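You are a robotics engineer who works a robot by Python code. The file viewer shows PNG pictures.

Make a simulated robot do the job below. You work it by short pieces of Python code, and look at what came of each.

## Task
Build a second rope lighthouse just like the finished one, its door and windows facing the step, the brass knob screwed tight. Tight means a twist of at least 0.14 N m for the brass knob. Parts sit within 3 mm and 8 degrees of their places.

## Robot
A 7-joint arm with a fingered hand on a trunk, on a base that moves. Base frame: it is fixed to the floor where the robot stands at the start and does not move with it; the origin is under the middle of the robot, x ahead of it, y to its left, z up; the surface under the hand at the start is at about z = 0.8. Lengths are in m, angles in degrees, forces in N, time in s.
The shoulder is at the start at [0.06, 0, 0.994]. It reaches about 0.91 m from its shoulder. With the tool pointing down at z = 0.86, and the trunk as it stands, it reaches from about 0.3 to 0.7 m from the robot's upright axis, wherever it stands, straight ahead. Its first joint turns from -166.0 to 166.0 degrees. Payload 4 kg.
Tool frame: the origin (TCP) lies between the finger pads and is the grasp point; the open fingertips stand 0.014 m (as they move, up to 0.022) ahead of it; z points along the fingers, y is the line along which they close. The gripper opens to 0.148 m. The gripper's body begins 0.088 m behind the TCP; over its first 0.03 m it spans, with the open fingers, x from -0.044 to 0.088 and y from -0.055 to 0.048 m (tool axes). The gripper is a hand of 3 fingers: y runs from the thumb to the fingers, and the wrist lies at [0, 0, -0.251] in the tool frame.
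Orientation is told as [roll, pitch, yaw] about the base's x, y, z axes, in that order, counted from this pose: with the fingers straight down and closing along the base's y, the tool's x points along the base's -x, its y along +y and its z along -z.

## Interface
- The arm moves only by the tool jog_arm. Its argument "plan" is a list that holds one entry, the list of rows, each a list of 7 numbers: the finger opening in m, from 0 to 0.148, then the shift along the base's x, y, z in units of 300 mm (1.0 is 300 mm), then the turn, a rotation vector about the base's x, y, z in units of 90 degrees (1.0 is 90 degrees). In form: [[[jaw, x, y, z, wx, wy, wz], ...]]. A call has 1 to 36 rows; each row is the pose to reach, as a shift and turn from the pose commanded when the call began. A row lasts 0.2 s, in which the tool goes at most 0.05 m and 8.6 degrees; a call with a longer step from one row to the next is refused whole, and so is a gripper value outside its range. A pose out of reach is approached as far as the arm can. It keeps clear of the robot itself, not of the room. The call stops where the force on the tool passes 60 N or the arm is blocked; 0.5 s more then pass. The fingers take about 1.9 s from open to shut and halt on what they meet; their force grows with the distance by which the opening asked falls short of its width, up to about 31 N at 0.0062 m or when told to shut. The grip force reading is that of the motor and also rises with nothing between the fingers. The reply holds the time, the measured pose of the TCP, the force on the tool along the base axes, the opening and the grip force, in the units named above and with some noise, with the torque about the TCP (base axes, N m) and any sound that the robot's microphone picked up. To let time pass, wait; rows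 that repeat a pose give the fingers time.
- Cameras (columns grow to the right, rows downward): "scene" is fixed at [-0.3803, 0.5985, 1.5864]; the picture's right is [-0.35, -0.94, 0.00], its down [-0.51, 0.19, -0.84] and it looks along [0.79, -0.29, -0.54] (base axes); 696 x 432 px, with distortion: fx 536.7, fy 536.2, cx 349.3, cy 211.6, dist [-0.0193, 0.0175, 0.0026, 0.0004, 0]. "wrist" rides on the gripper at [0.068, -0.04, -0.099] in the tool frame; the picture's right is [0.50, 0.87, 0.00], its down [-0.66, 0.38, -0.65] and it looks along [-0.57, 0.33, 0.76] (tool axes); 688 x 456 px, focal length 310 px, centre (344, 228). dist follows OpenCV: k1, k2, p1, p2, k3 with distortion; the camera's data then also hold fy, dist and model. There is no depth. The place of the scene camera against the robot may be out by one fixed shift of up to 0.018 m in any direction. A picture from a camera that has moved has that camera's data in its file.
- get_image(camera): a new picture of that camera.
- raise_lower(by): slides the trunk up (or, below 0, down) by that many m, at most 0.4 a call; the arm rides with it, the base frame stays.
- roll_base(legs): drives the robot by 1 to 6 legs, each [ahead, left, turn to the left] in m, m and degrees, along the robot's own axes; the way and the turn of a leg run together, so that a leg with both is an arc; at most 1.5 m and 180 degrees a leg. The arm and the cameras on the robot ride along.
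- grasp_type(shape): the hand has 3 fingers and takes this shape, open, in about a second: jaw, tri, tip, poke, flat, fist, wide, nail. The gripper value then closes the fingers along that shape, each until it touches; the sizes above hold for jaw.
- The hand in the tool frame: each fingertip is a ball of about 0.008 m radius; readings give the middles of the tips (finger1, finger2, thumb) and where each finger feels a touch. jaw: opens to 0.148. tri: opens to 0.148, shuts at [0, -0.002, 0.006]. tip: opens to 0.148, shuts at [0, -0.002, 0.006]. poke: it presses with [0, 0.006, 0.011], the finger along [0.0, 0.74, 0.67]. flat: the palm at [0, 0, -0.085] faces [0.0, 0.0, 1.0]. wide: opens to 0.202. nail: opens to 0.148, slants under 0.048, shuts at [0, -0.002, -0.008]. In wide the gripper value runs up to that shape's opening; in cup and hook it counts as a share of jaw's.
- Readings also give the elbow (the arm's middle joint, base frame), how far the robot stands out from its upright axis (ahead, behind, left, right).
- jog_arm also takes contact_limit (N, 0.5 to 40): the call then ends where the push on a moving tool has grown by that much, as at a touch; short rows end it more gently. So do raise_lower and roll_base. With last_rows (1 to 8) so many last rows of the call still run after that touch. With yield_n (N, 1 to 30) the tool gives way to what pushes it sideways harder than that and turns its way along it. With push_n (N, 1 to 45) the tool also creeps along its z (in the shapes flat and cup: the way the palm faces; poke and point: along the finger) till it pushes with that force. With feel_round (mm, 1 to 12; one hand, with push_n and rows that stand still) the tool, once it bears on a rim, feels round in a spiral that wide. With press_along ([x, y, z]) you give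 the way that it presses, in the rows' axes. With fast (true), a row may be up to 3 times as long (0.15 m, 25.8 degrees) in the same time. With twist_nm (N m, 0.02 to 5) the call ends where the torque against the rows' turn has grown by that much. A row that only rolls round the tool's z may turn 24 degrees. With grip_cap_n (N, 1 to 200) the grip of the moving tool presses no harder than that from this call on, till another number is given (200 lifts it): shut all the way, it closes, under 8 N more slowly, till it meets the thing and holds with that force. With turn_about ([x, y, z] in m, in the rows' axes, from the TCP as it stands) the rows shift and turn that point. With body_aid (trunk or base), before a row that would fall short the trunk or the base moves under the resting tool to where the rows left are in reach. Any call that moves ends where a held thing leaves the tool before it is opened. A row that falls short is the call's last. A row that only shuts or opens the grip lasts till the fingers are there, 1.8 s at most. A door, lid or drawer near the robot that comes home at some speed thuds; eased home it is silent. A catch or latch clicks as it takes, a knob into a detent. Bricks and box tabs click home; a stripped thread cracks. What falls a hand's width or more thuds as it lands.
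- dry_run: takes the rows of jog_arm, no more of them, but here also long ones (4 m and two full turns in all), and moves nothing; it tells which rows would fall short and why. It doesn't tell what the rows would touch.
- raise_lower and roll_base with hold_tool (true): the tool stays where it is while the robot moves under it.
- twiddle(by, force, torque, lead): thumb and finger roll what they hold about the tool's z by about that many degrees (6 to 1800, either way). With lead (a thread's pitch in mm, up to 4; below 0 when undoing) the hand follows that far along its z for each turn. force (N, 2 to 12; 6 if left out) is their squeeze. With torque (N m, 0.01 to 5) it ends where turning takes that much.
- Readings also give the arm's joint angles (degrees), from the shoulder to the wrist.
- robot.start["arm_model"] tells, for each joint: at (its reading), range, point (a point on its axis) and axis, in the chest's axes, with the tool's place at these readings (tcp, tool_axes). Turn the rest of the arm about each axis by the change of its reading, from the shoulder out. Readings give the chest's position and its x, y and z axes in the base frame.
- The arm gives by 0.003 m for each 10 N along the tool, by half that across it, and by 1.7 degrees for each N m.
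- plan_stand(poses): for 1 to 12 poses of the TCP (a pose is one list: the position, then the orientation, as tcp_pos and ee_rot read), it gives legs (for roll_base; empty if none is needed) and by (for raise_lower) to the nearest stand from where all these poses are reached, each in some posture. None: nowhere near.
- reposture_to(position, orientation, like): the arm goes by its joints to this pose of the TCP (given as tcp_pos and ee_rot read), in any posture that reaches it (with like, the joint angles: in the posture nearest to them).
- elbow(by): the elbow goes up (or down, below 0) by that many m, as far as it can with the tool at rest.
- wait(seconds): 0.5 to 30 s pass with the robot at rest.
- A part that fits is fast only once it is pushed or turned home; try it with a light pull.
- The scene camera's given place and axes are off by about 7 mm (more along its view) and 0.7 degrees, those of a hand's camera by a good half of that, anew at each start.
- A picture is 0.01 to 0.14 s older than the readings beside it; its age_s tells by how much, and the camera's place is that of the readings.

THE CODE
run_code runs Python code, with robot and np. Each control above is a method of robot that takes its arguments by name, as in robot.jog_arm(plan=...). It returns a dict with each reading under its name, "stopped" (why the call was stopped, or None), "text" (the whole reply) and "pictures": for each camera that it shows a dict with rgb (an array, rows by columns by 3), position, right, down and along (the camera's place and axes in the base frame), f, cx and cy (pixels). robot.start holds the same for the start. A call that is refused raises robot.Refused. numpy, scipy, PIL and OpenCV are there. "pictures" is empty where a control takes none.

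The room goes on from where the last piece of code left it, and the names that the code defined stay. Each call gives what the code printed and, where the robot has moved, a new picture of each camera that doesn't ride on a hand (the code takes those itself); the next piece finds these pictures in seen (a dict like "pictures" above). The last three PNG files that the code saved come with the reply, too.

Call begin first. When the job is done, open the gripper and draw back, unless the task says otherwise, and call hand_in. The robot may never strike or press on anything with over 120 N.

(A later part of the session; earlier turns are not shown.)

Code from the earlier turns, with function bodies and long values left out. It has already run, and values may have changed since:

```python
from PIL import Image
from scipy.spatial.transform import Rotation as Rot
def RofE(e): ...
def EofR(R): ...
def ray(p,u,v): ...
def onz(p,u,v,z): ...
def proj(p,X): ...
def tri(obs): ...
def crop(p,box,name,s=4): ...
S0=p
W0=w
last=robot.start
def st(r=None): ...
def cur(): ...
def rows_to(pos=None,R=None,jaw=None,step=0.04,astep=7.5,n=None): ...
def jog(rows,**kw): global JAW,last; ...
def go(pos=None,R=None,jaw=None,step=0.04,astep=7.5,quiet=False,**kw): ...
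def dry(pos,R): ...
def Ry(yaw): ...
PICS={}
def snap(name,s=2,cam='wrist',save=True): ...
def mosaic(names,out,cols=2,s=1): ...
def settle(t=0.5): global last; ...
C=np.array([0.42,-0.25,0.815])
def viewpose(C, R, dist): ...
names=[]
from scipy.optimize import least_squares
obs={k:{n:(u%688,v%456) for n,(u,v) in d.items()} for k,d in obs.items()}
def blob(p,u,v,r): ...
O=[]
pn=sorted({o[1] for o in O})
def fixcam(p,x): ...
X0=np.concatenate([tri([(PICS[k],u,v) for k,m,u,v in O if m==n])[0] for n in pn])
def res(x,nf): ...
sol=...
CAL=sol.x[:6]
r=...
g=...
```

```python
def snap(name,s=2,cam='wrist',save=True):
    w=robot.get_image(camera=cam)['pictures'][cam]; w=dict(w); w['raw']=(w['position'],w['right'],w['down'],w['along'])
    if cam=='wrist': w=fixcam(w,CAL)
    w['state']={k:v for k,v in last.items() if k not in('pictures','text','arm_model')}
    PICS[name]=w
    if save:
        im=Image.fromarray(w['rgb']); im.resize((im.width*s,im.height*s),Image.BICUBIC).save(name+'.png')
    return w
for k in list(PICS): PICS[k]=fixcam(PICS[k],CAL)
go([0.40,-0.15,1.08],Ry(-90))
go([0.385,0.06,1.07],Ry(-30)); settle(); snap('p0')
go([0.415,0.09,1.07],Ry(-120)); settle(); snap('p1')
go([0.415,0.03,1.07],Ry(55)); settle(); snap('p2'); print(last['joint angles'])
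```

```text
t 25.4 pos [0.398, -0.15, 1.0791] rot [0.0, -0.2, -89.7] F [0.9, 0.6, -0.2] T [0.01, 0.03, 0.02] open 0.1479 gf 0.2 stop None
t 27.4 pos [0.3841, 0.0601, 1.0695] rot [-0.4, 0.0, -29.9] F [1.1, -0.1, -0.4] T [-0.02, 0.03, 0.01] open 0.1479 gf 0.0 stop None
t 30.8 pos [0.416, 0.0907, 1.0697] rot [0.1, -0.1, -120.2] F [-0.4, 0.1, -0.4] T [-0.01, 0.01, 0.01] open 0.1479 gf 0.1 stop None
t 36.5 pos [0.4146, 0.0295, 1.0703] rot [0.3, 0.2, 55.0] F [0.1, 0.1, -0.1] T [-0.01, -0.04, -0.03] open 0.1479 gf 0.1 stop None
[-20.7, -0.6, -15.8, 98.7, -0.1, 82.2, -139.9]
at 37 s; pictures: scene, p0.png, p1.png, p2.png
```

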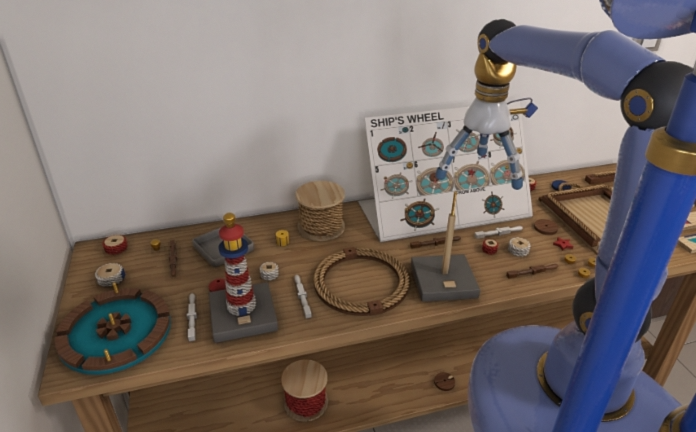

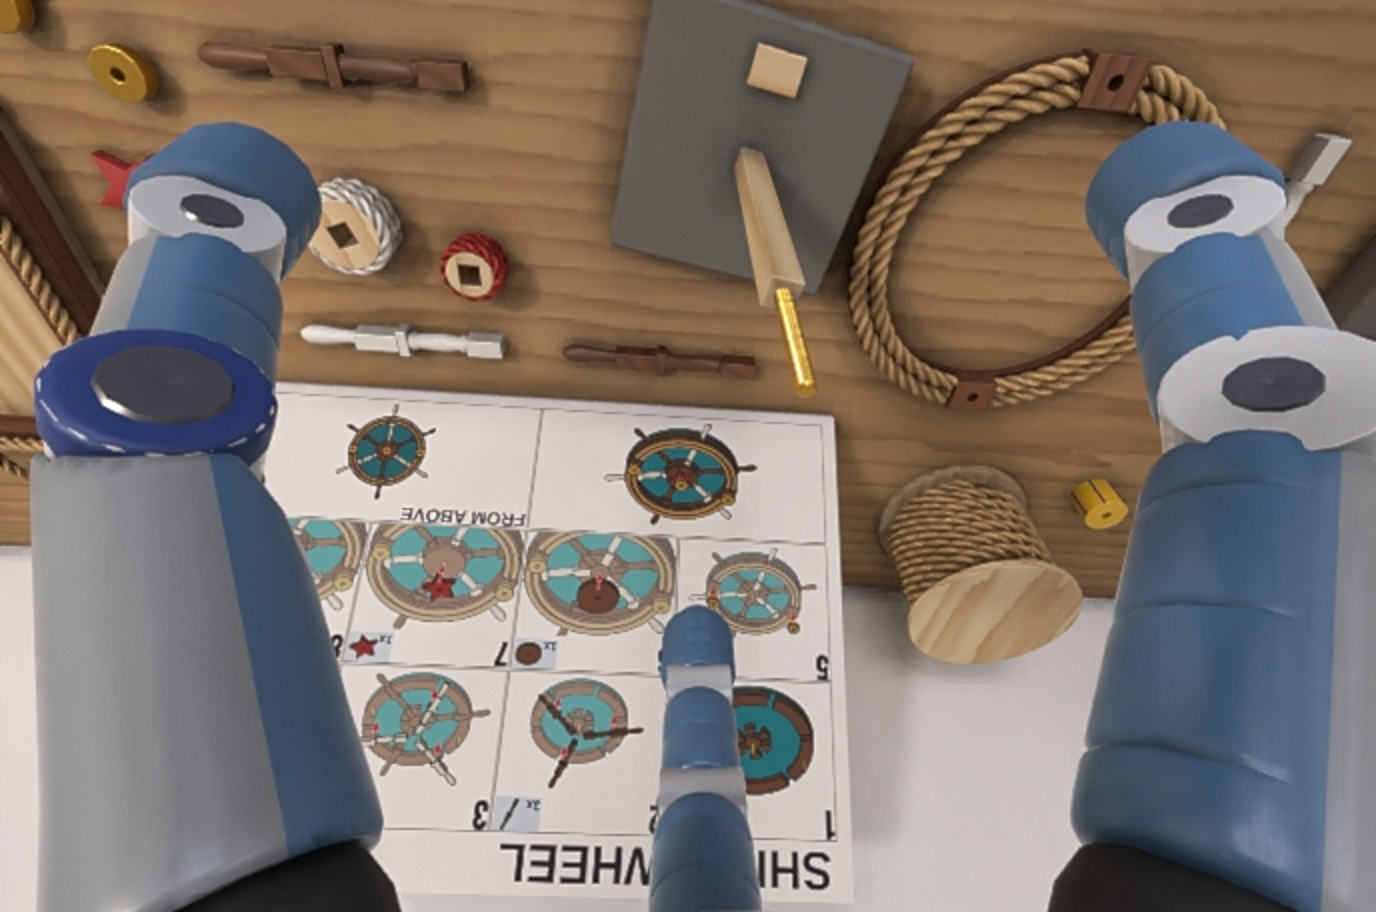

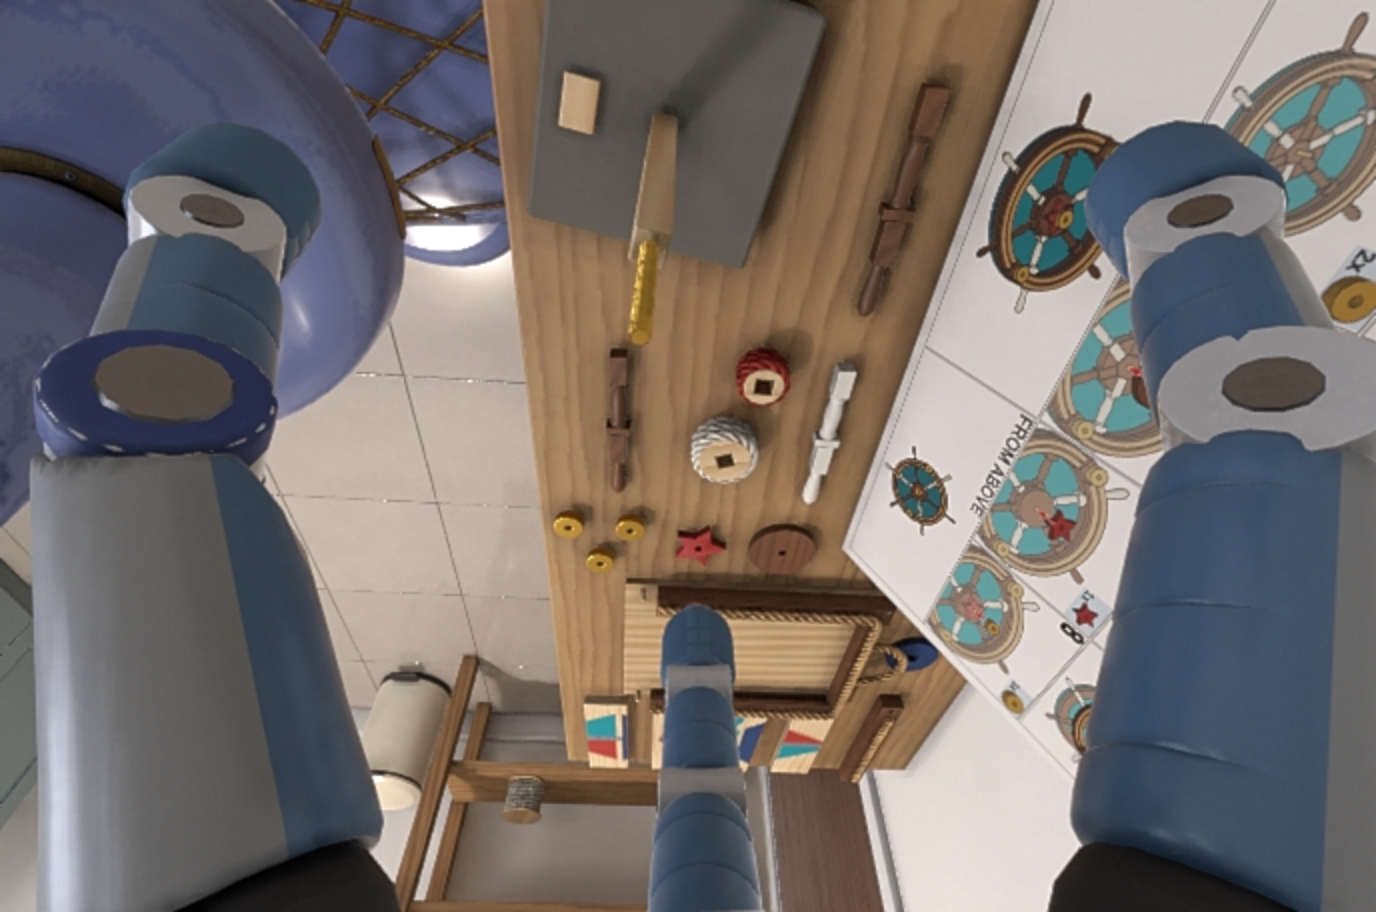

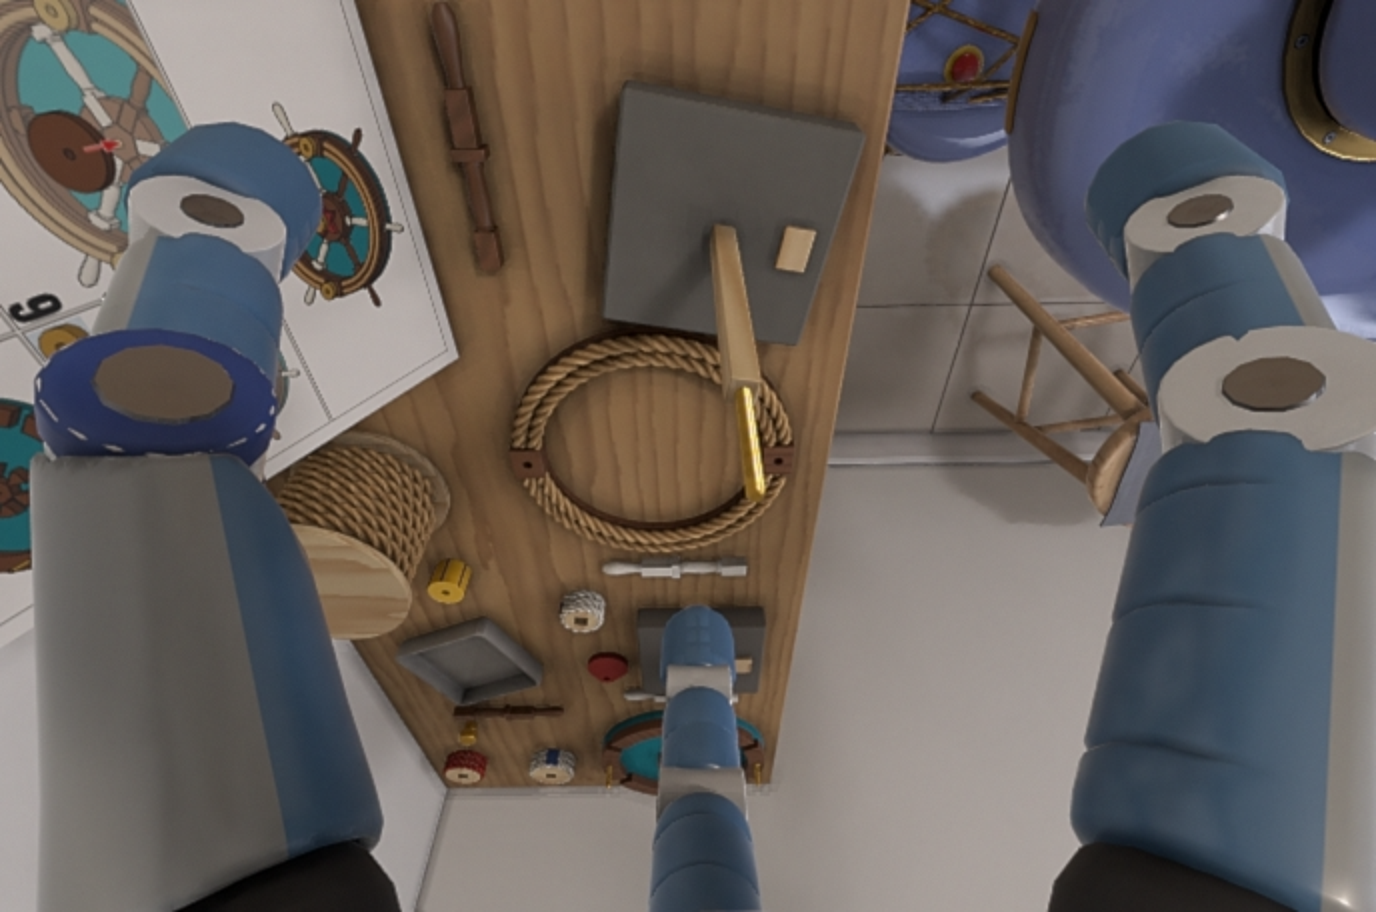

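```python
W0c=fixcam(W0,CAL)
zb=0.822
print('W0',[onz(W0c,u/2,v/2,zb).round(4) for u,v in [(977,375),(884,246),(738,354),(836,462),(912,342)]])
print('s1',[onz(PICS['s1'],u/2,v/2,zb).round(4) for u,v in [(1006,211),(1268,60)]])
print('p0',[onz(PICS['p0'],u/2,v/2,zb).round(4) for u,v in [(913,59),(612,242),(815,292),(777,70)]])
print('p1',[onz(PICS['p1'],u/2,v/2,zb).round(4) for u,v in [(529,215),(743,268),(824,12),(579,102)]])
print('p2',[onz(PICS['p2'],u/2,v/2,zb).round(4) for u,v in [(796,345),(864,130),(624,86),(603,320),(796,249)]])
print(tri([(PICS['p0'],806/2,387/2),(PICS['p1'],640/2,336/2),(PICS['p2'],755/2,492/2)]))
print(tri([(PICS['p0'],782/2,292/2),(PICS['p1'],649/2,246/2),(PICS['p2'],743/2,392/2)]))
S1=snap('sc',cam='scene',save=False)
a=S0['rgb'][160:320,380:540];b=S1['rgb'][160:320,380:540]
Image.fromarray(np.hstack([a,b])).resize((1280,640),Image.BICUBIC).save('a.png')
d=np.abs(S0['rgb'].astype(int)-S1['rgb'].astype(int)).max(2); Image.fromarray(np.clip(d*3,0,255).astype(np.uint8)).resize((1392,864)).save('b.png')
print(last['text'])
```

```text
W0 [array([0.3736, 0.1363, 0.822 ]), array([0.3342, 0.0141, 0.822 ]), array([ 0.444 , -0.0226,  0.822 ]), array([0.4896, 0.1007, 0.822 ]), array([0.3765, 0.0766, 0.822 ])]
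s1 [array([ 0.4482, -0.0243,  0.822 ]), array([0.3762, 0.0788, 0.822 ])]
p0 [array([0.3577, 0.1642, 0.822 ]), array([0.4446, 0.0146, 0.822 ]), array([0.4757, 0.133 , 0.822 ]), array([0.3618, 0.1004, 0.822 ])]
p1 [array([0.329 , 0.0442, 0.822 ]), array([0.448, 0.013, 0.822]), array([0.4782, 0.1344, 0.822 ]), array([0.3629, 0.0989, 0.822 ])]
p2 [array([0.3579, 0.1651, 0.822 ]), array([0.3263, 0.0432, 0.822 ]), array([0.444 , 0.0127, 0.822 ]), array([0.4768, 0.1358, 0.822 ]), array([0.3593, 0.1021, 0.822 ])]
(array([0.40213152, 0.08872289, 1.0298876 ]), [array([-0.4,  1.1]), array([-2.2, -0.7]), array([-1. , -0.3])])
(array([0.40177225, 0.08913535, 0.97541099]), [array([0.5, 1.2]), array([-2.3, -0.2]), array([-1.1, -0.8])])
clock: 37.0
tcp_pos: [0.4147, 0.0296, 1.0702]
ee_rot: [0.3, 0.2, 54.9]
contact_force: [-0.3, 0.3, -0.3]
mean force: [-0.12, -0.19, -0.28]
wrist_torque: [0.01, 0.02, -0.01]
opening: 0.1479
grasp_force: 0.1
shape: jaw
fingertips: [[0.071, 0.0406, 0.0058], [-0.0714, 0.0402, 0.0056], [0.0001, -0.0819, 0.0054]]
joint angles: [-20.7, -0.6, -15.8, 98.7, -0.1, 82.2, -139.9]
elbow: [0.0914, 0.0019, 1.3294]
trunk travel left (down, up): [-0.429, 0.161]
robot x, y, heading: [0.0003, 0.0023, 0.0]
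stands out: [0.495, 0.285, 0.331, 0.261]
chest position: [0.0002, 0.0008, 0.9927]
chest axes: [[1.0, 0.0, 0.0], [0.0, 1.0, -0.0001], [0.0, 0.0001, 1.0]]
at 37 s; pictures: a.png, b.png
```

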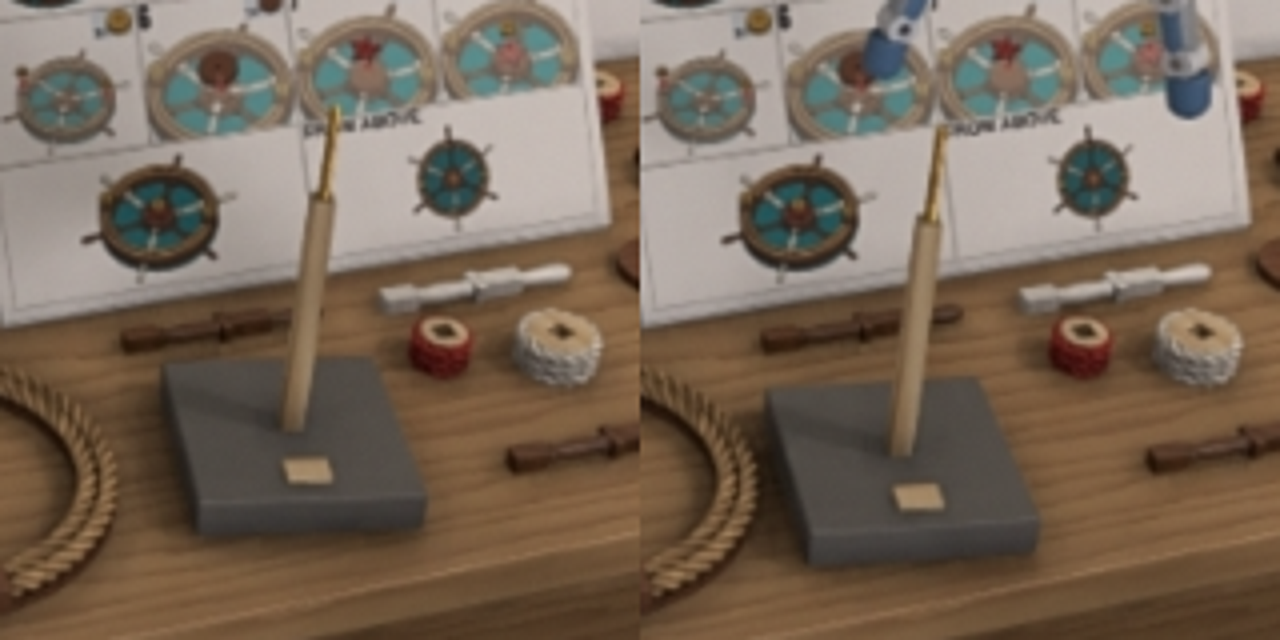

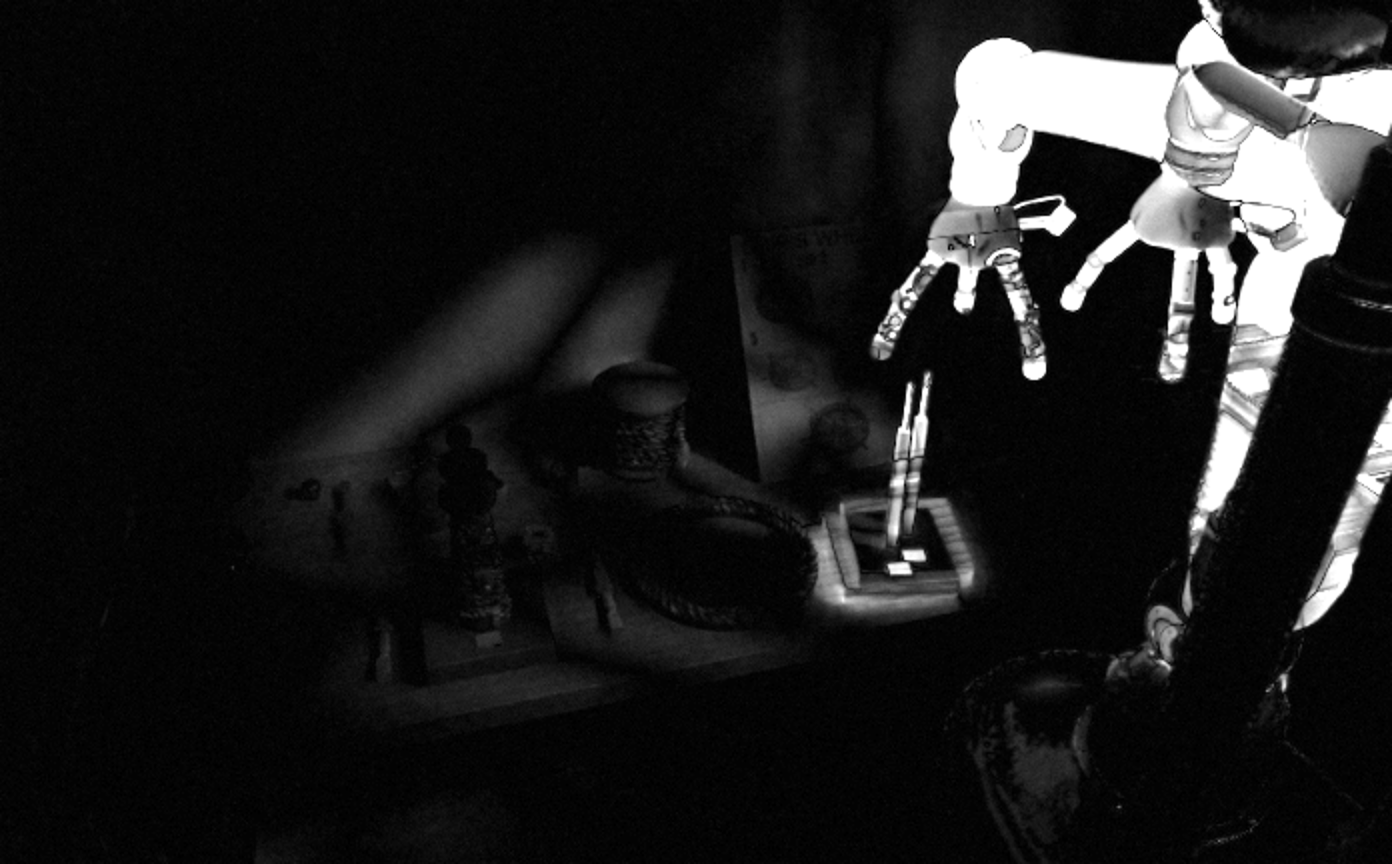

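```python
p2=PICS['p2']
for n,(u,v,z) in dict(stool1=(995,272,0),stool2=(978,397,0),wallfloor=(850,432,0),wallfloor2=(1050,440,0),edge1=(908,5,.8),edge2=(770,785,.8),corner=(450,790,.8),redL=(464,774,.823),wD=(552,773,.823),knob=(468,735,.81),roof=(607,668,.81),wS=(581,620,.823),lant=(446,592,.825)).items(): print(n,onz(p2,u/2,v/2,z).round(3))
for P in ([0.80,0.77,0.815],[0.68,0.78,0.815],[0.76,0.68,0.815],[0.68,-0.335,0.815],[0.67,0.38,0.815]):
    r=robot.plan_stand(poses=[P+[0,0,-30],[P[0],P[1],0.95,0,0,-30]]); print(P,r['text'])
```

```text
stool1 [-0.161  0.538  0.   ]
stool2 [-0.192  0.846  0.   ]
wallfloor [0.095 0.92  0.   ]
wallfloor2 [-0.396  0.995  0.   ]
edge1 [ 0.305 -0.005  0.8  ]
edge2 [0.376 0.906 0.8  ]
corner [0.836 0.868 0.8  ]
redL [0.774 0.764 0.823]
wD [0.66  0.774 0.823]
knob [0.746 0.685 0.81 ]
roof [0.55  0.552 0.81 ]
wS [0.554 0.444 0.823]
lant [0.664 0.386 0.825]
[0.8, 0.77, 0.815] legs: [[0.225, 0.6, 0.0], [0.0, 0.0, 30.0]]
by: 0.1
[0.68, 0.78, 0.815] legs: [[0.15, 0.6, 0.0]]
by: 0.1
[0.76, 0.68, 0.815] legs: [[0.375, 0.3, 0.0], [0.0, 0.0, -15.0]]
by: 0.1
[0.68, -0.335, 0.815] legs: [[0.15, -0.15, 0.0]]
by: 0.1
[0.67, 0.38, 0.815] legs: [[0.15, 0.15, 0.0]]
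by: 0.1
at 37 s; pictures: scene
```

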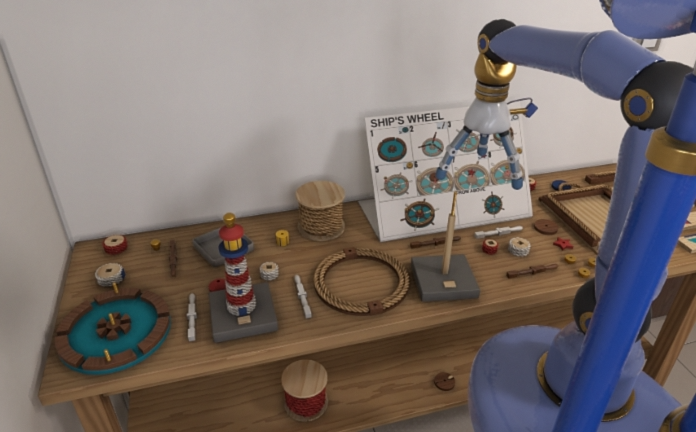

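```python
go([0.40,0.05,1.13],Ry(40))
go([0.27,0.40,1.13],Ry(60)); settle(); snap('f0',save=False)
go([0.22,0.45,1.13],Ry(120)); settle(); snap('f1',save=False); print(last['joint angles'])
go([0.22,0.45,1.13],Ry(0))
go([0.22,0.45,1.13],Ry(-30)); settle(); snap('f2')
go([0.22,0.45,1.13],Ry(-140)); settle(); snap('f3',save=False); print(last['joint angles'])
go([0.22,0.45,1.13],Ry(-180)); settle(); snap('f4',save=False); print(last['joint angles'])
mosaic(['f0','f1','f3','f4'],'m.png')
```

```text
t 37.8 pos [0.4025, 0.0509, 1.1316] rot [-0.4, -0.2, 40.3] F [0.2, -0.1, -0.2] T [0.0, 0.01, 0.01] open 0.1479 gf 0.1 stop None
t 40.8 pos [0.2707, 0.4008, 1.1288] rot [0.4, 0.0, 59.9] F [0.1, -0.3, -0.2] T [0.01, 0.02, 0.05] open 0.1479 gf 0.0 stop None
t 43.6 pos [0.218, 0.449, 1.1304] rot [0.0, 0.1, 120.3] F [0.7, 0.2, 0.3] T [0.04, 0.04, -0.01] open 0.1479 gf 0.0 stop None
[-53.9, 24.4, 28.3, 57.5, -11.5, 100.6, -132.2]
t 47.9 pos [0.2201, 0.4509, 1.1307] rot [-0.2, 0.0, -0.3] F [-1.2, 0.1, 0.4] T [0.01, 0.0, 0.0] open 0.1479 gf 0.0 stop None
t 49.1 pos [0.2198, 0.4489, 1.1292] rot [0.1, -0.1, -29.9] F [0.0, -0.2, 0.8] T [-0.05, 0.02, -0.01] open 0.1479 gf 0.0 stop None
t 52.9 pos [0.2198, 0.4506, 1.1291] rot [-0.1, -0.3, -140.2] F [0.3, -0.7, -0.4] T [-0.02, -0.01, -0.02] open 0.1479 gf 0.1 stop None
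[-79.4, 23.7, -15.3, 57.0, 6.4, 100.1, 116.6]
t 55.0 pos [0.2205, 0.4503, 1.1297] rot [0.0, 0.1, 179.8] F [0.4, 0.0, 0.2] T [-0.01, 0.04, 0.03] open 0.1479 gf 0.0 stop None
[-83.0, 23.9, -21.1, 57.2, 8.4, 100.3, 155.0]
at 56 s; pictures: scene, f2.png, m.png
```

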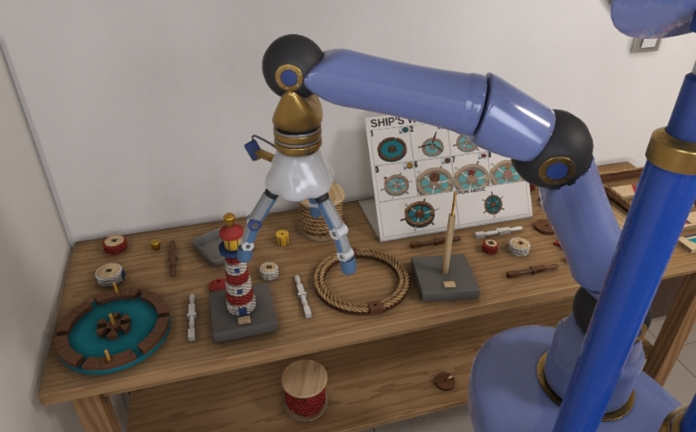

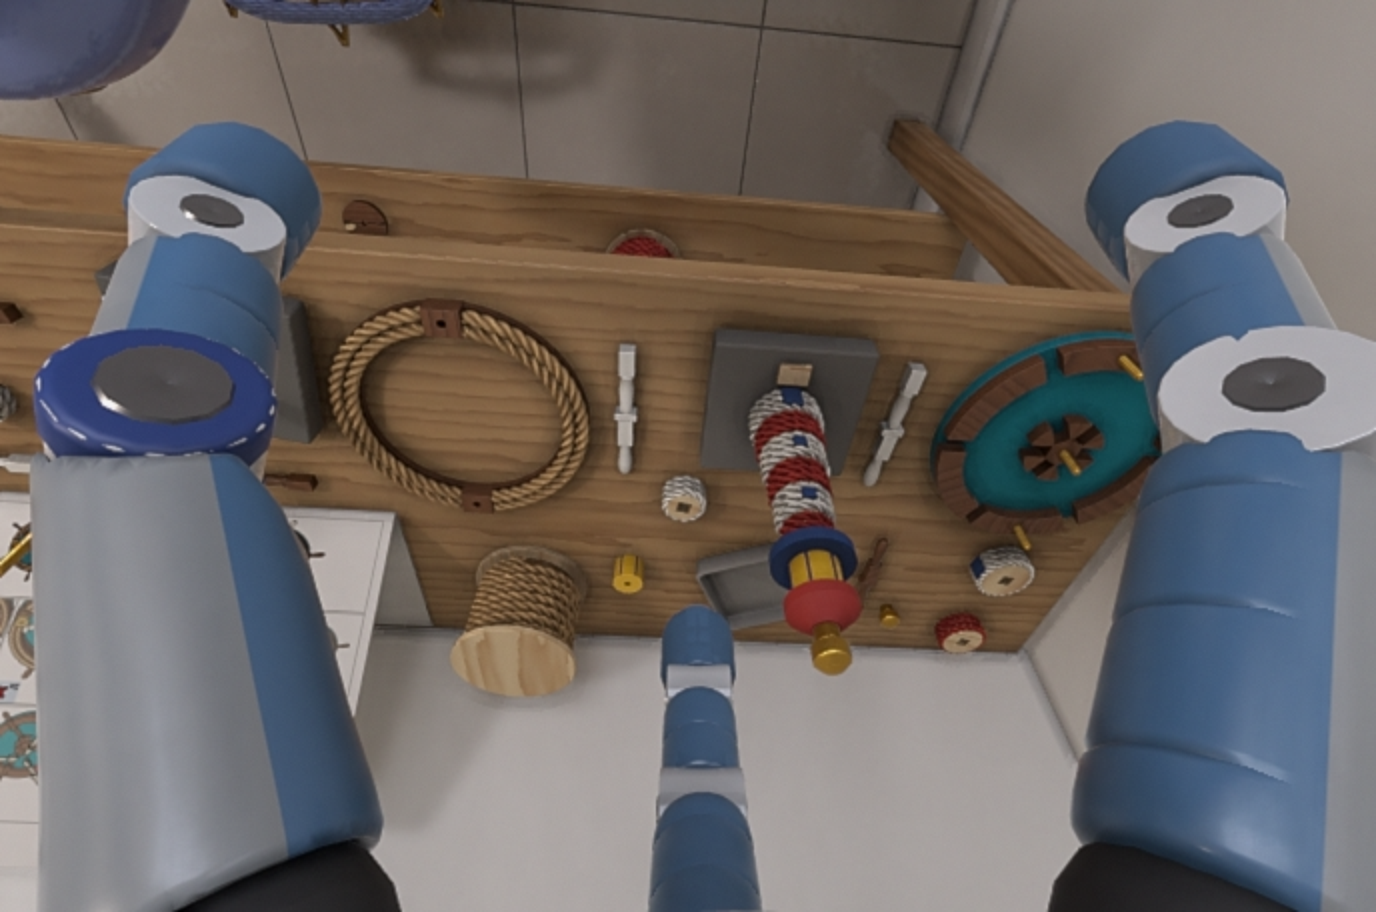

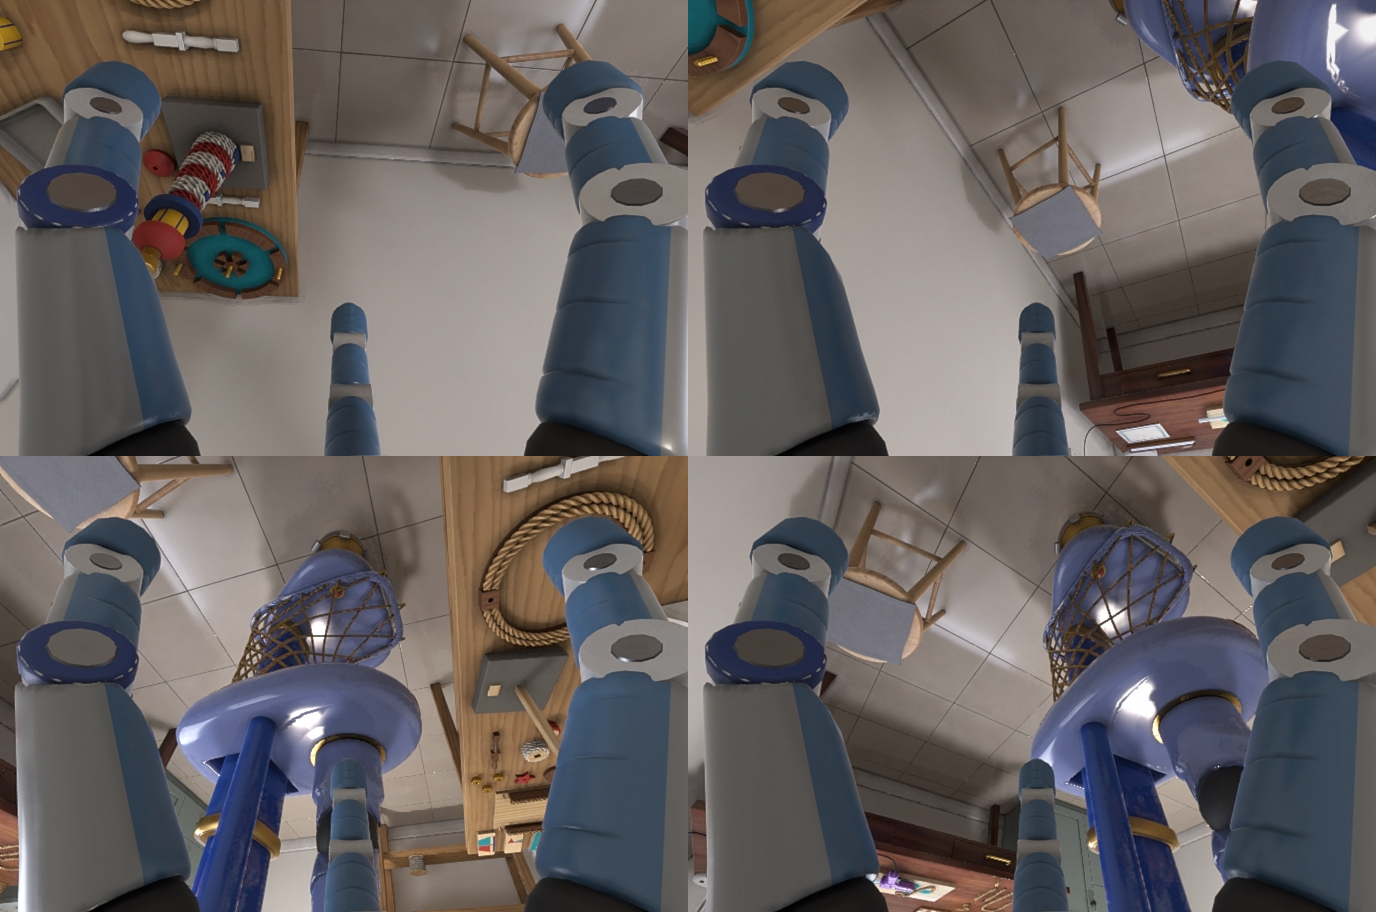

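```python
for k,pts in dict(f0=[(467,38),(560,28),(454,125)],f1=[(374,110),(312,150),(411,165)],f3=[(232,14),(163,58)],f4=[(189,47),(274,87),(255,156)]).items():
    print(k,[onz(PICS[k],u,v,0).round(3) for u,v in pts])
print('leg',onz(PICS['f2'],892/2,148/2,0),onz(PICS['f2'],895/2,122/2,0))
print('seat',tri([(PICS['f1'],1102-688,233),(PICS['f4'],899-688,665-456),(PICS['f3'],70,531-456)]))
print('redbtn',tri([(PICS['f3'],337,566-456),(PICS['f4'],1099-688,568-456)]))
print('basket tip',tri([(PICS['f3'],404,606-456),(PICS['f4'],1196-688,568-456),(PICS['f2'],346/2,42/2)]))
print('wheel',tri([(PICS['f3'],337,533-456),(PICS['f4'],1078-688,514-456)]))
go([0.05,0.48,1.13],Ry(-140)); settle(); print(last['stands out']); snap('f5')
```

```text
f0 [array([-0.158,  0.531,  0.   ]), array([-0.464,  0.504,  0.   ]), array([-0.184,  0.838,  0.   ])]
f1 [array([-0.159,  0.532,  0.   ]), array([-0.179,  0.838,  0.   ]), array([-0.46 ,  0.498,  0.   ])]
f3 [array([-0.147,  0.523,  0.   ]), array([-0.45 ,  0.498,  0.   ])]
f4 [array([-0.174,  0.836,  0.   ]), array([-0.151,  0.532,  0.   ]), array([-0.459,  0.498,  0.   ])]
leg [0.45842474 0.82741825 0.        ] [0.4155175  0.82341061 0.        ]
seat (array([-0.40372226,  0.55114476,  0.47618341]), [array([-0.5, -0.5]), array([-0.1, -0.3]), array([-0.8,  1.3])])
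redbtn (array([0.22347864, 0.42151912, 0.9890874 ]), [array([25.4, 19.7]), array([-33.1,   0.7])])
basket tip (array([0.2424018 , 0.19132235, 0.68829311]), [array([-2.6, 18.6]), array([-27.7,  -7.3]), array([ 0.2, 24.7])])
wheel (array([ 0.00282771, -0.03339468, -1.07038023]), [array([ 2.4, -1.3]), array([-1.4,  2.9])])
t 57.2 pos [0.0503, 0.479, 1.1316] rot [-0.1, 0.2, -139.8] F [0.0, -0.1, 0.1] T [0.04, 0.02, -0.01] open 0.1479 gf 0.0 stop None
[0.261, 0.285, 0.582, 0.261]
at 58 s; pictures: scene, f5.png
```

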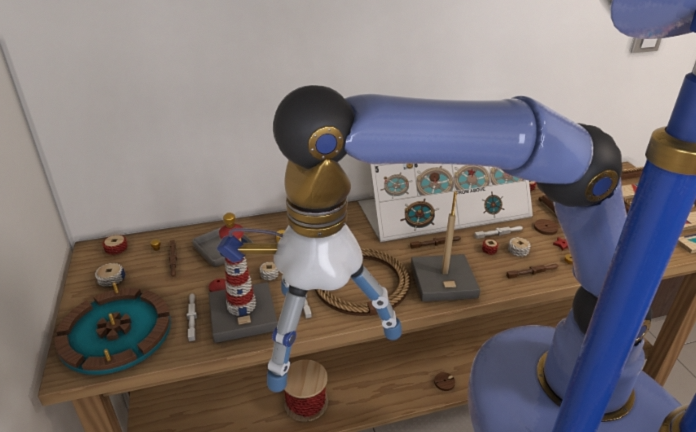

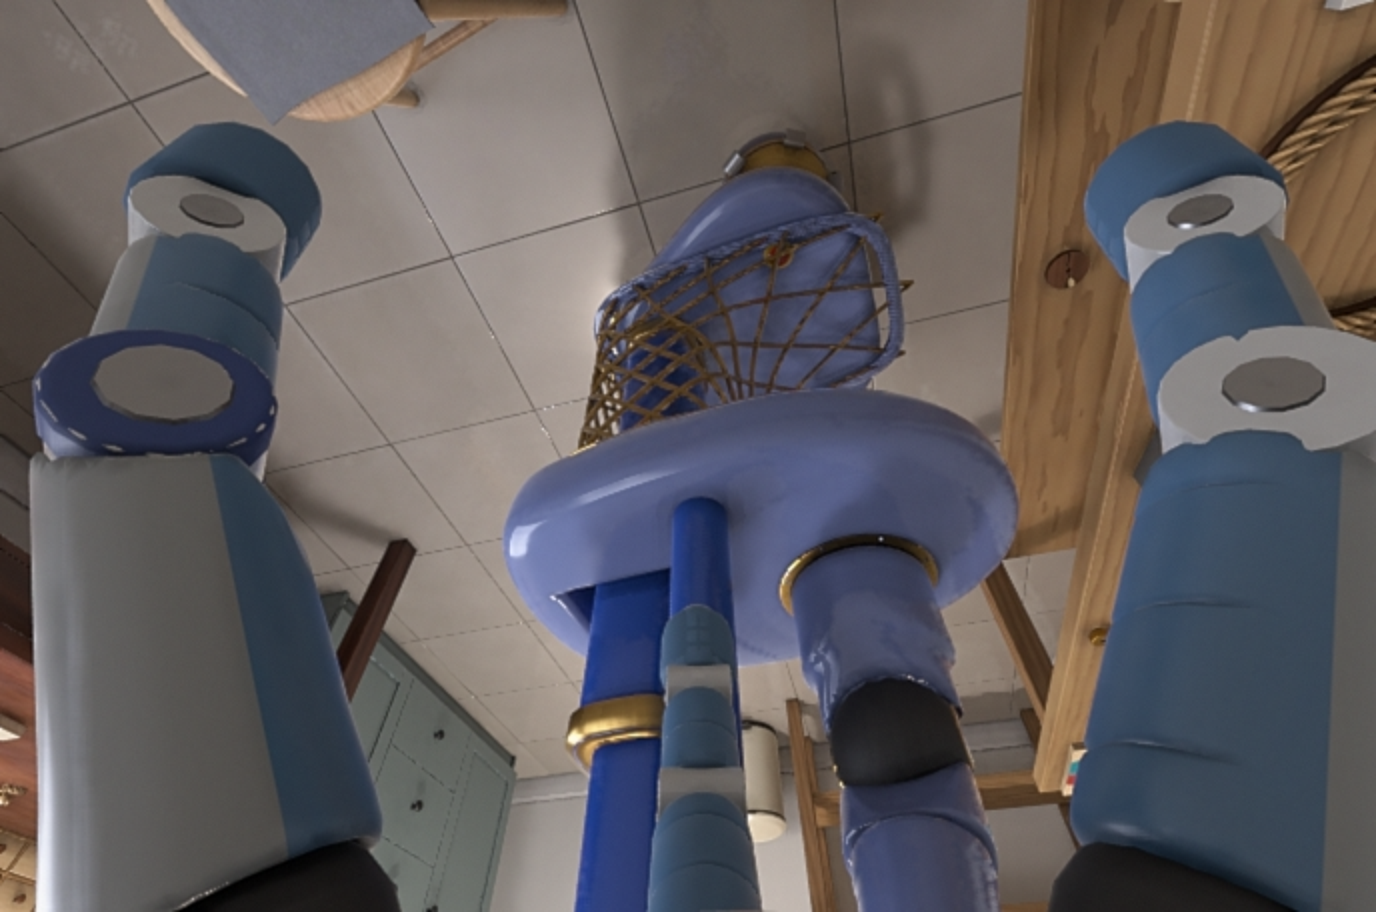

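```python
X,r=tri([(PICS['f2'],366/2,217/2),(PICS['f5'],1066/2,268/2),(S0,888/2,762/2)]);print('shelf disc',X,r)
zs=X[2]-0.01
for k,u,v in [('f2',500,177),('f2',900,211),('f2',10,137),('f5',1028,10),('f5',1002,450)]: print('shelf edge',onz(PICS[k],u/2,v/2,zs).round(3))
for k,u,v in [('f2',500,255),('f2',1100,305),('f2',10,232),('p1',487,10),('p1',568,765),('p2',906,10),('p2',770,785)]: print('top edge',onz(PICS[k],u/2,v/2,.8).round(3))
for z in (.74,.78,.82):
    print(z,[onz(PICS[k],u/2,v/2,z).round(3)[:2] for k,u,v in [('f5',1018,500),('p2',1008,150),('p1',405,230),('f2',30,99),('f5',503,540),('f5',830,390),('f3',842,490)]])
print('basket',tri([(PICS['f3'],404,606-456),(PICS['f5'],913/2,284/2),(PICS['f2'],346/2,42/2)]))
print('basket',tri([(PICS['f3'],387,570-456),(PICS['f5'],880/2,214/2),(PICS['f2'],441/2,12/2)]))
print('wheel',onz(PICS['f5'],780/2,135/2,0.05))
```

```text
shelf disc [0.44235023 0.0257916  0.40376186] [array([-1.3,  1.3]), array([-0.4,  1.3]), array([-1.9,  1.8])]
shelf edge [0.392 0.212 0.394]
shelf edge [0.434 0.732 0.394]
shelf edge [ 0.346 -0.375  0.394]
shelf edge [0.4   0.355 0.394]
shelf edge [ 0.351 -0.297  0.394]
top edge [0.323 0.317 0.8  ]
top edge [0.362 0.759 0.8  ]
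top edge [ 0.307 -0.016  0.8  ]
top edge [0.32  0.134 0.8  ]
top edge [ 0.249 -0.71   0.8  ]
top edge [ 0.306 -0.003  0.8  ]
top edge [0.376 0.906 0.8  ]
0.74 [array([ 0.25 , -0.027]), array([0.213, 0.085]), array([0.221, 0.005]), array([ 0.238, -0.002]), array([-0.317,  0.111]), array([0.085, 0.189]), array([0.238, 0.023])]
0.78 [array([0.236, 0.02 ]), array([0.232, 0.072]), array([0.24 , 0.021]), array([0.23 , 0.035]), array([-0.285,  0.147]), array([0.084, 0.218]), array([0.239, 0.065])]
0.82 [array([0.221, 0.067]), array([0.25, 0.06]), array([0.258, 0.036]), array([0.222, 0.072]), array([-0.253,  0.183]), array([0.083, 0.248]), array([0.24 , 0.106])]
basket (array([0.2612463 , 0.02388795, 0.30652681]), [array([-1.1, -0.7]), array([ 0.2, -0.3]), array([-1.5,  1. ])])
basket (array([0.23836572, 0.13000435, 0.24874539]), [array([-1.6,  0.1]), array([-0.2, -1.2]), array([-1.6,  2.1])])
wheel [0.12991944 0.23608651 0.05      ]
at 58 s; pictures: none, as the robot has not moved
```

```python
last=robot.raise_lower(by=0.155); st(); print(last['trunk travel left (down, up)'])
R=Rot.from_euler('x',-30,degrees=True).as_matrix()@Ry(-120)
go([0.12,0.48,1.1],Ry(-120))
dry([0.12,0.46,0.84],R)
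go([0.12,0.46,0.84],R); settle(); snap('f6'); print(PICS['f6']['position'],last['stands out'],last['trunk travel left (down, up)'])
```

```text
t 60.1 pos [0.0503, 0.4785, 1.286] rot [-0.2, 0.1, -139.9] F [0.1, -0.1, 0.6] T [0.02, -0.01, 0.04] open 0.1479 gf 0.1 stop None
[-0.584, 0.006]
t 61.5 pos [0.1198, 0.4792, 1.1012] rot [-0.2, -0.1, -120.0] F [-0.9, -0.2, -0.7] T [0.01, 0.0, 0.01] open 0.1479 gf 0.1 stop None
every row is in reach
fingertips at the last pose, as now bent (base frame): [[0.191, 0.494, 0.814], [0.12, 0.387, 0.875], [0.049, 0.494, 0.813]]
t 64.1 pos [0.1203, 0.4613, 0.8403] rot [16.4, -25.5, -124.0] F [0.3, 0.0, 0.6] T [0.01, 0.0, -0.01] open 0.1479 gf 0.1 stop None
[0.11683961 0.57460353 0.88524911] [0.261, 0.285, 0.642, 0.261] [-0.584, 0.006]
at 65 s; pictures: scene, f6.png
```

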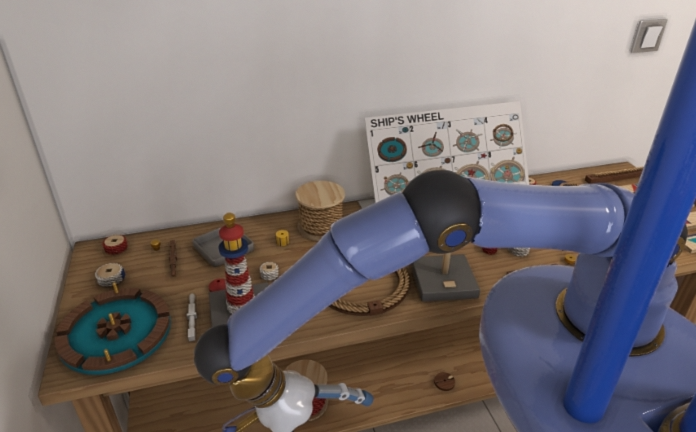

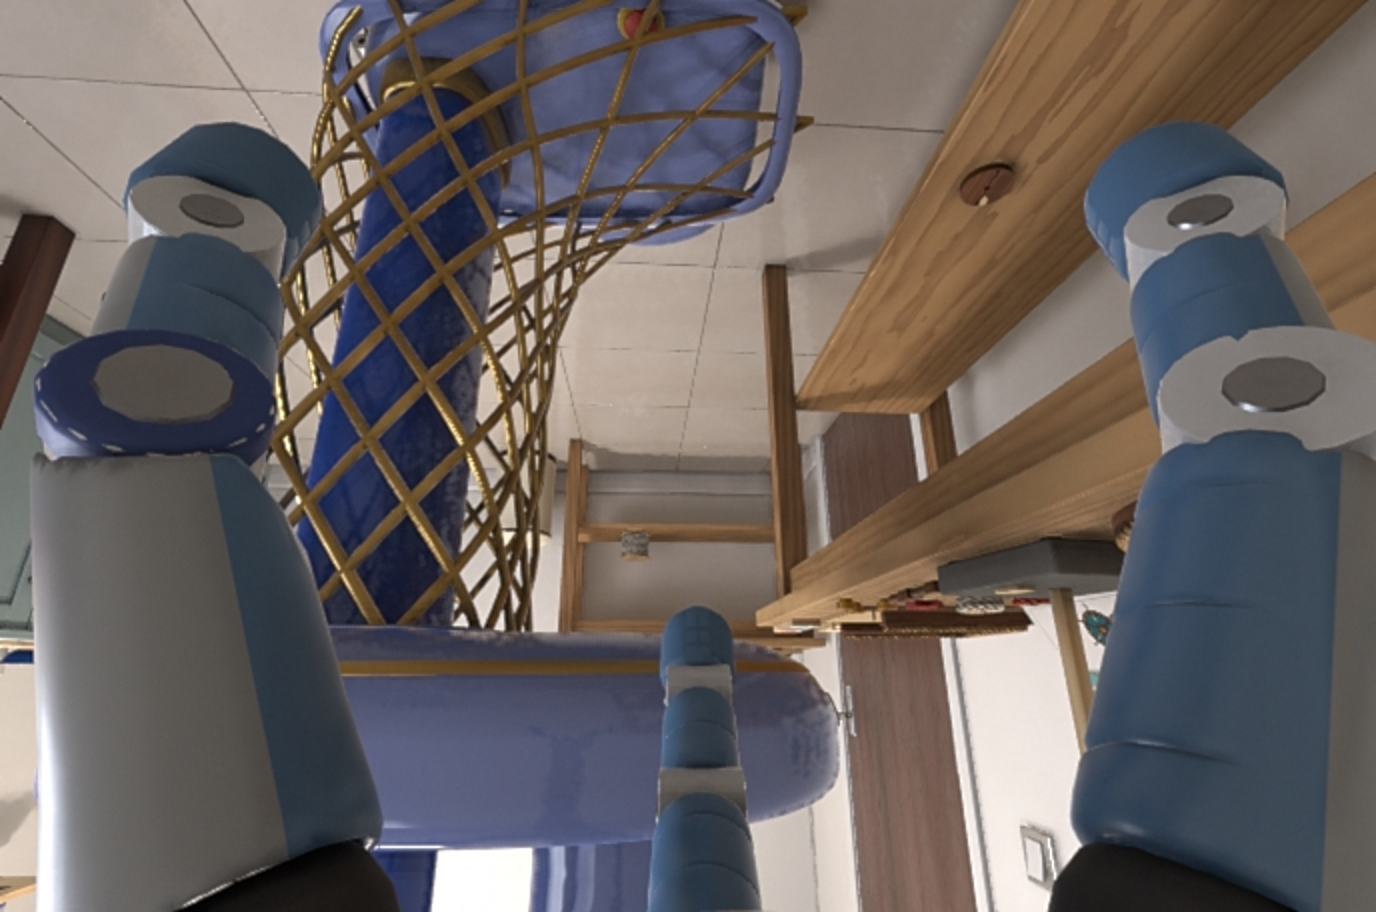

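```python
p=PICS['f6']
def ony(p,u,v,y):
    o,d=ray(p,u,v); return o+d*(y-o[1])/d[1]
for n,(u,v) in dict(bottom=(500,630),bottomfront=(770,652),front=(840,750),top=(500,846),railfront=(812,124),net=(545,560),net2=(548,400),net3=(580,290)).items():
    print(n,[ony(p,u/2,v/2,y).round(3) for y in (0,0.1,0.17)])
go([0.15,0.46,1.15],Ry(-120))
go([0.30,0.25,1.17],Ry(-30)); print(last['stands out'],last['trunk travel left (down, up)'],last['joint angles'])
```

```text
bottom [array([-0.054,  0.   ,  0.848]), array([-0.024,  0.1  ,  0.855]), array([-0.003,  0.17 ,  0.859])]
bottomfront [array([0.187, 0.   , 0.869]), array([0.175, 0.1  , 0.872]), array([0.166, 0.17 , 0.874])]
front [array([0.242, 0.   , 0.948]), array([0.22 , 0.1  , 0.937]), array([0.205, 0.17 , 0.93 ])]
top [array([-0.038,  0.   ,  1.016]), array([-0.011,  0.1  ,  0.993]), array([0.008, 0.17 , 0.977])]
railfront [array([0.27 , 0.   , 0.263]), array([0.243, 0.1  , 0.371]), array([0.224, 0.17 , 0.447])]
net [array([-0.017,  0.   ,  0.786]), array([0.006, 0.1  , 0.803]), array([0.022, 0.17 , 0.815])]
net2 [array([-0.025,  0.   ,  0.623]), array([-0.001,  0.1  ,  0.669]), array([0.017, 0.17 , 0.701])]
net3 [array([0.001, 0.   , 0.493]), array([0.021, 0.1  , 0.561]), array([0.035, 0.17 , 0.609])]
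t 66.8 pos [0.1502, 0.4592, 1.1499] rot [-0.2, 0.0, -119.8] F [-0.5, -0.7, -0.2] T [0.03, 0.0, -0.01] open 0.1479 gf 0.1 stop None
t 69.7 pos [0.2983, 0.2509, 1.1695] rot [0.3, 0.1, -29.6] F [-0.3, 0.2, 0.1] T [-0.02, 0.0, -0.01] open 0.1479 gf 0.1 stop None
[0.39, 0.285, 0.334, 0.261] [-0.584, 0.006] [-61.4, -1.8, -14.9, 109.8, -0.1, 71.6, -13.8]
at 70 s; pictures: scene
```

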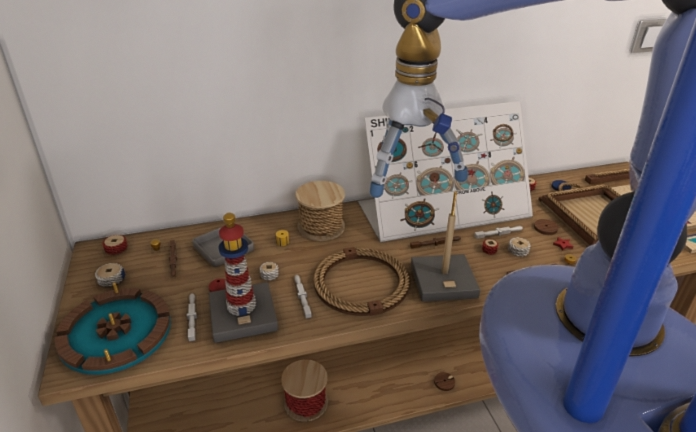

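```python
go([0.38,0.0,1.19],Ry(-30))
def roll(legs,**kw):
    global last
    last=robot.roll_base(legs=legs,**kw); st(); print('base',last['robot x, y, heading'],last['trunk travel left (down, up)']); return last
roll([[0.09,0.30,0]])
print(last['text'])
```

```text
t 71.7 pos [0.381, -0.0002, 1.1907] rot [0.2, 0.1, -30.0] F [0.0, -0.1, 0.2] T [-0.02, -0.01, 0.0] open 0.1479 gf 0.0 stop None
t 73.9 pos [0.4708, 0.3003, 1.1895] rot [0.1, 0.0, -30.0] F [0.1, -0.3, 0.1] T [-0.03, -0.01, -0.04] open 0.1479 gf 0.0 stop None
base [0.0919, 0.3007, 0.1] [-0.584, 0.006]
clock: 73.9
tcp_pos: [0.4708, 0.3003, 1.1895]
ee_rot: [0.1, 0.0, -30.0]
contact_force: [0.1, -0.3, 0.1]
wrist_torque: [-0.03, -0.01, -0.04]
opening: 0.1479
grasp_force: 0.0
shape: jaw
fingertips: [[0.071, 0.0406, 0.0058], [-0.0714, 0.0402, 0.0056], [0.0001, -0.0819, 0.0054]]
joint angles: [-46.7, -9.0, -41.5, 111.2, -6.2, 75.6, -52.9]
elbow: [0.1494, 0.2682, 1.4833]
trunk travel left (down, up): [-0.584, 0.006]
robot x, y, heading: [0.0919, 0.3007, 0.1]
stands out: [0.471, 0.323, 0.33, 0.309]
chest position: [0.0913, 0.2993, 1.1489]
chest axes: [[1.0, 0.0001, -0.0001], [-0.0001, 1.0, 0.0004], [0.0001, -0.0004, 1.0]]
at 74 s; pictures: scene
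```

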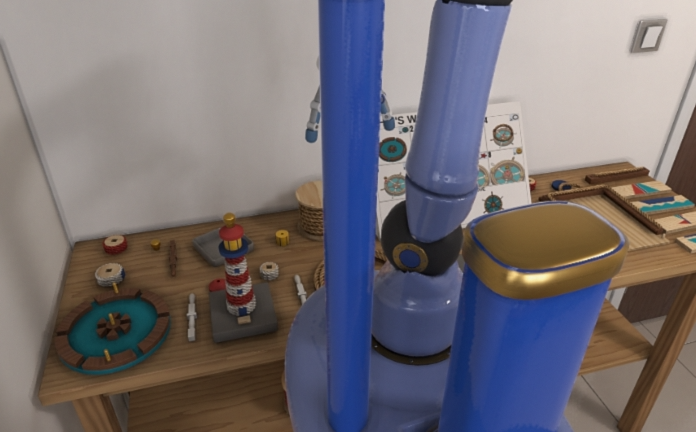

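```python
def drive_to(x,y,h=None,**kw):
    bx,by,bh=last['robot x, y, heading']; a=np.radians(bh); dx,dy=x-bx,y-by
    legs=[]
    if np.hypot(dx,dy)>0.003: legs.append([float(dx*np.cos(a)+dy*np.sin(a)),float(-dx*np.sin(a)+dy*np.cos(a)),0.0])
    if h is not None and abs(h-bh)>0.3: legs.append([0.0,0.0,float(h-bh)])
    return roll(legs,**kw)
roll([[0,0,25]])
drive_to(0.13,0.42); print(last['stands out'])
snap('g0')
```

```text
t 75.4 pos [0.4335, 0.4627, 1.1899] rot [-0.2, -0.1, -4.8] F [-0.9, -0.1, -0.4] T [-0.02, -0.01, -0.01] open 0.1479 gf 0.0 stop None
base [0.0924, 0.3004, 25.1] [-0.584, 0.006]
t 77.1 pos [0.4715, 0.5823, 1.1888] rot [-0.1, 0.0, -4.8] F [-0.1, -0.9, 0.2] T [-0.01, 0.0, 0.01] open 0.1479 gf 0.2 stop None
base [0.1305, 0.4181, 25.2] [-0.584, 0.006]
[0.471, 0.343, 0.33, 0.313]
at 77 s; pictures: scene, g0.png
```

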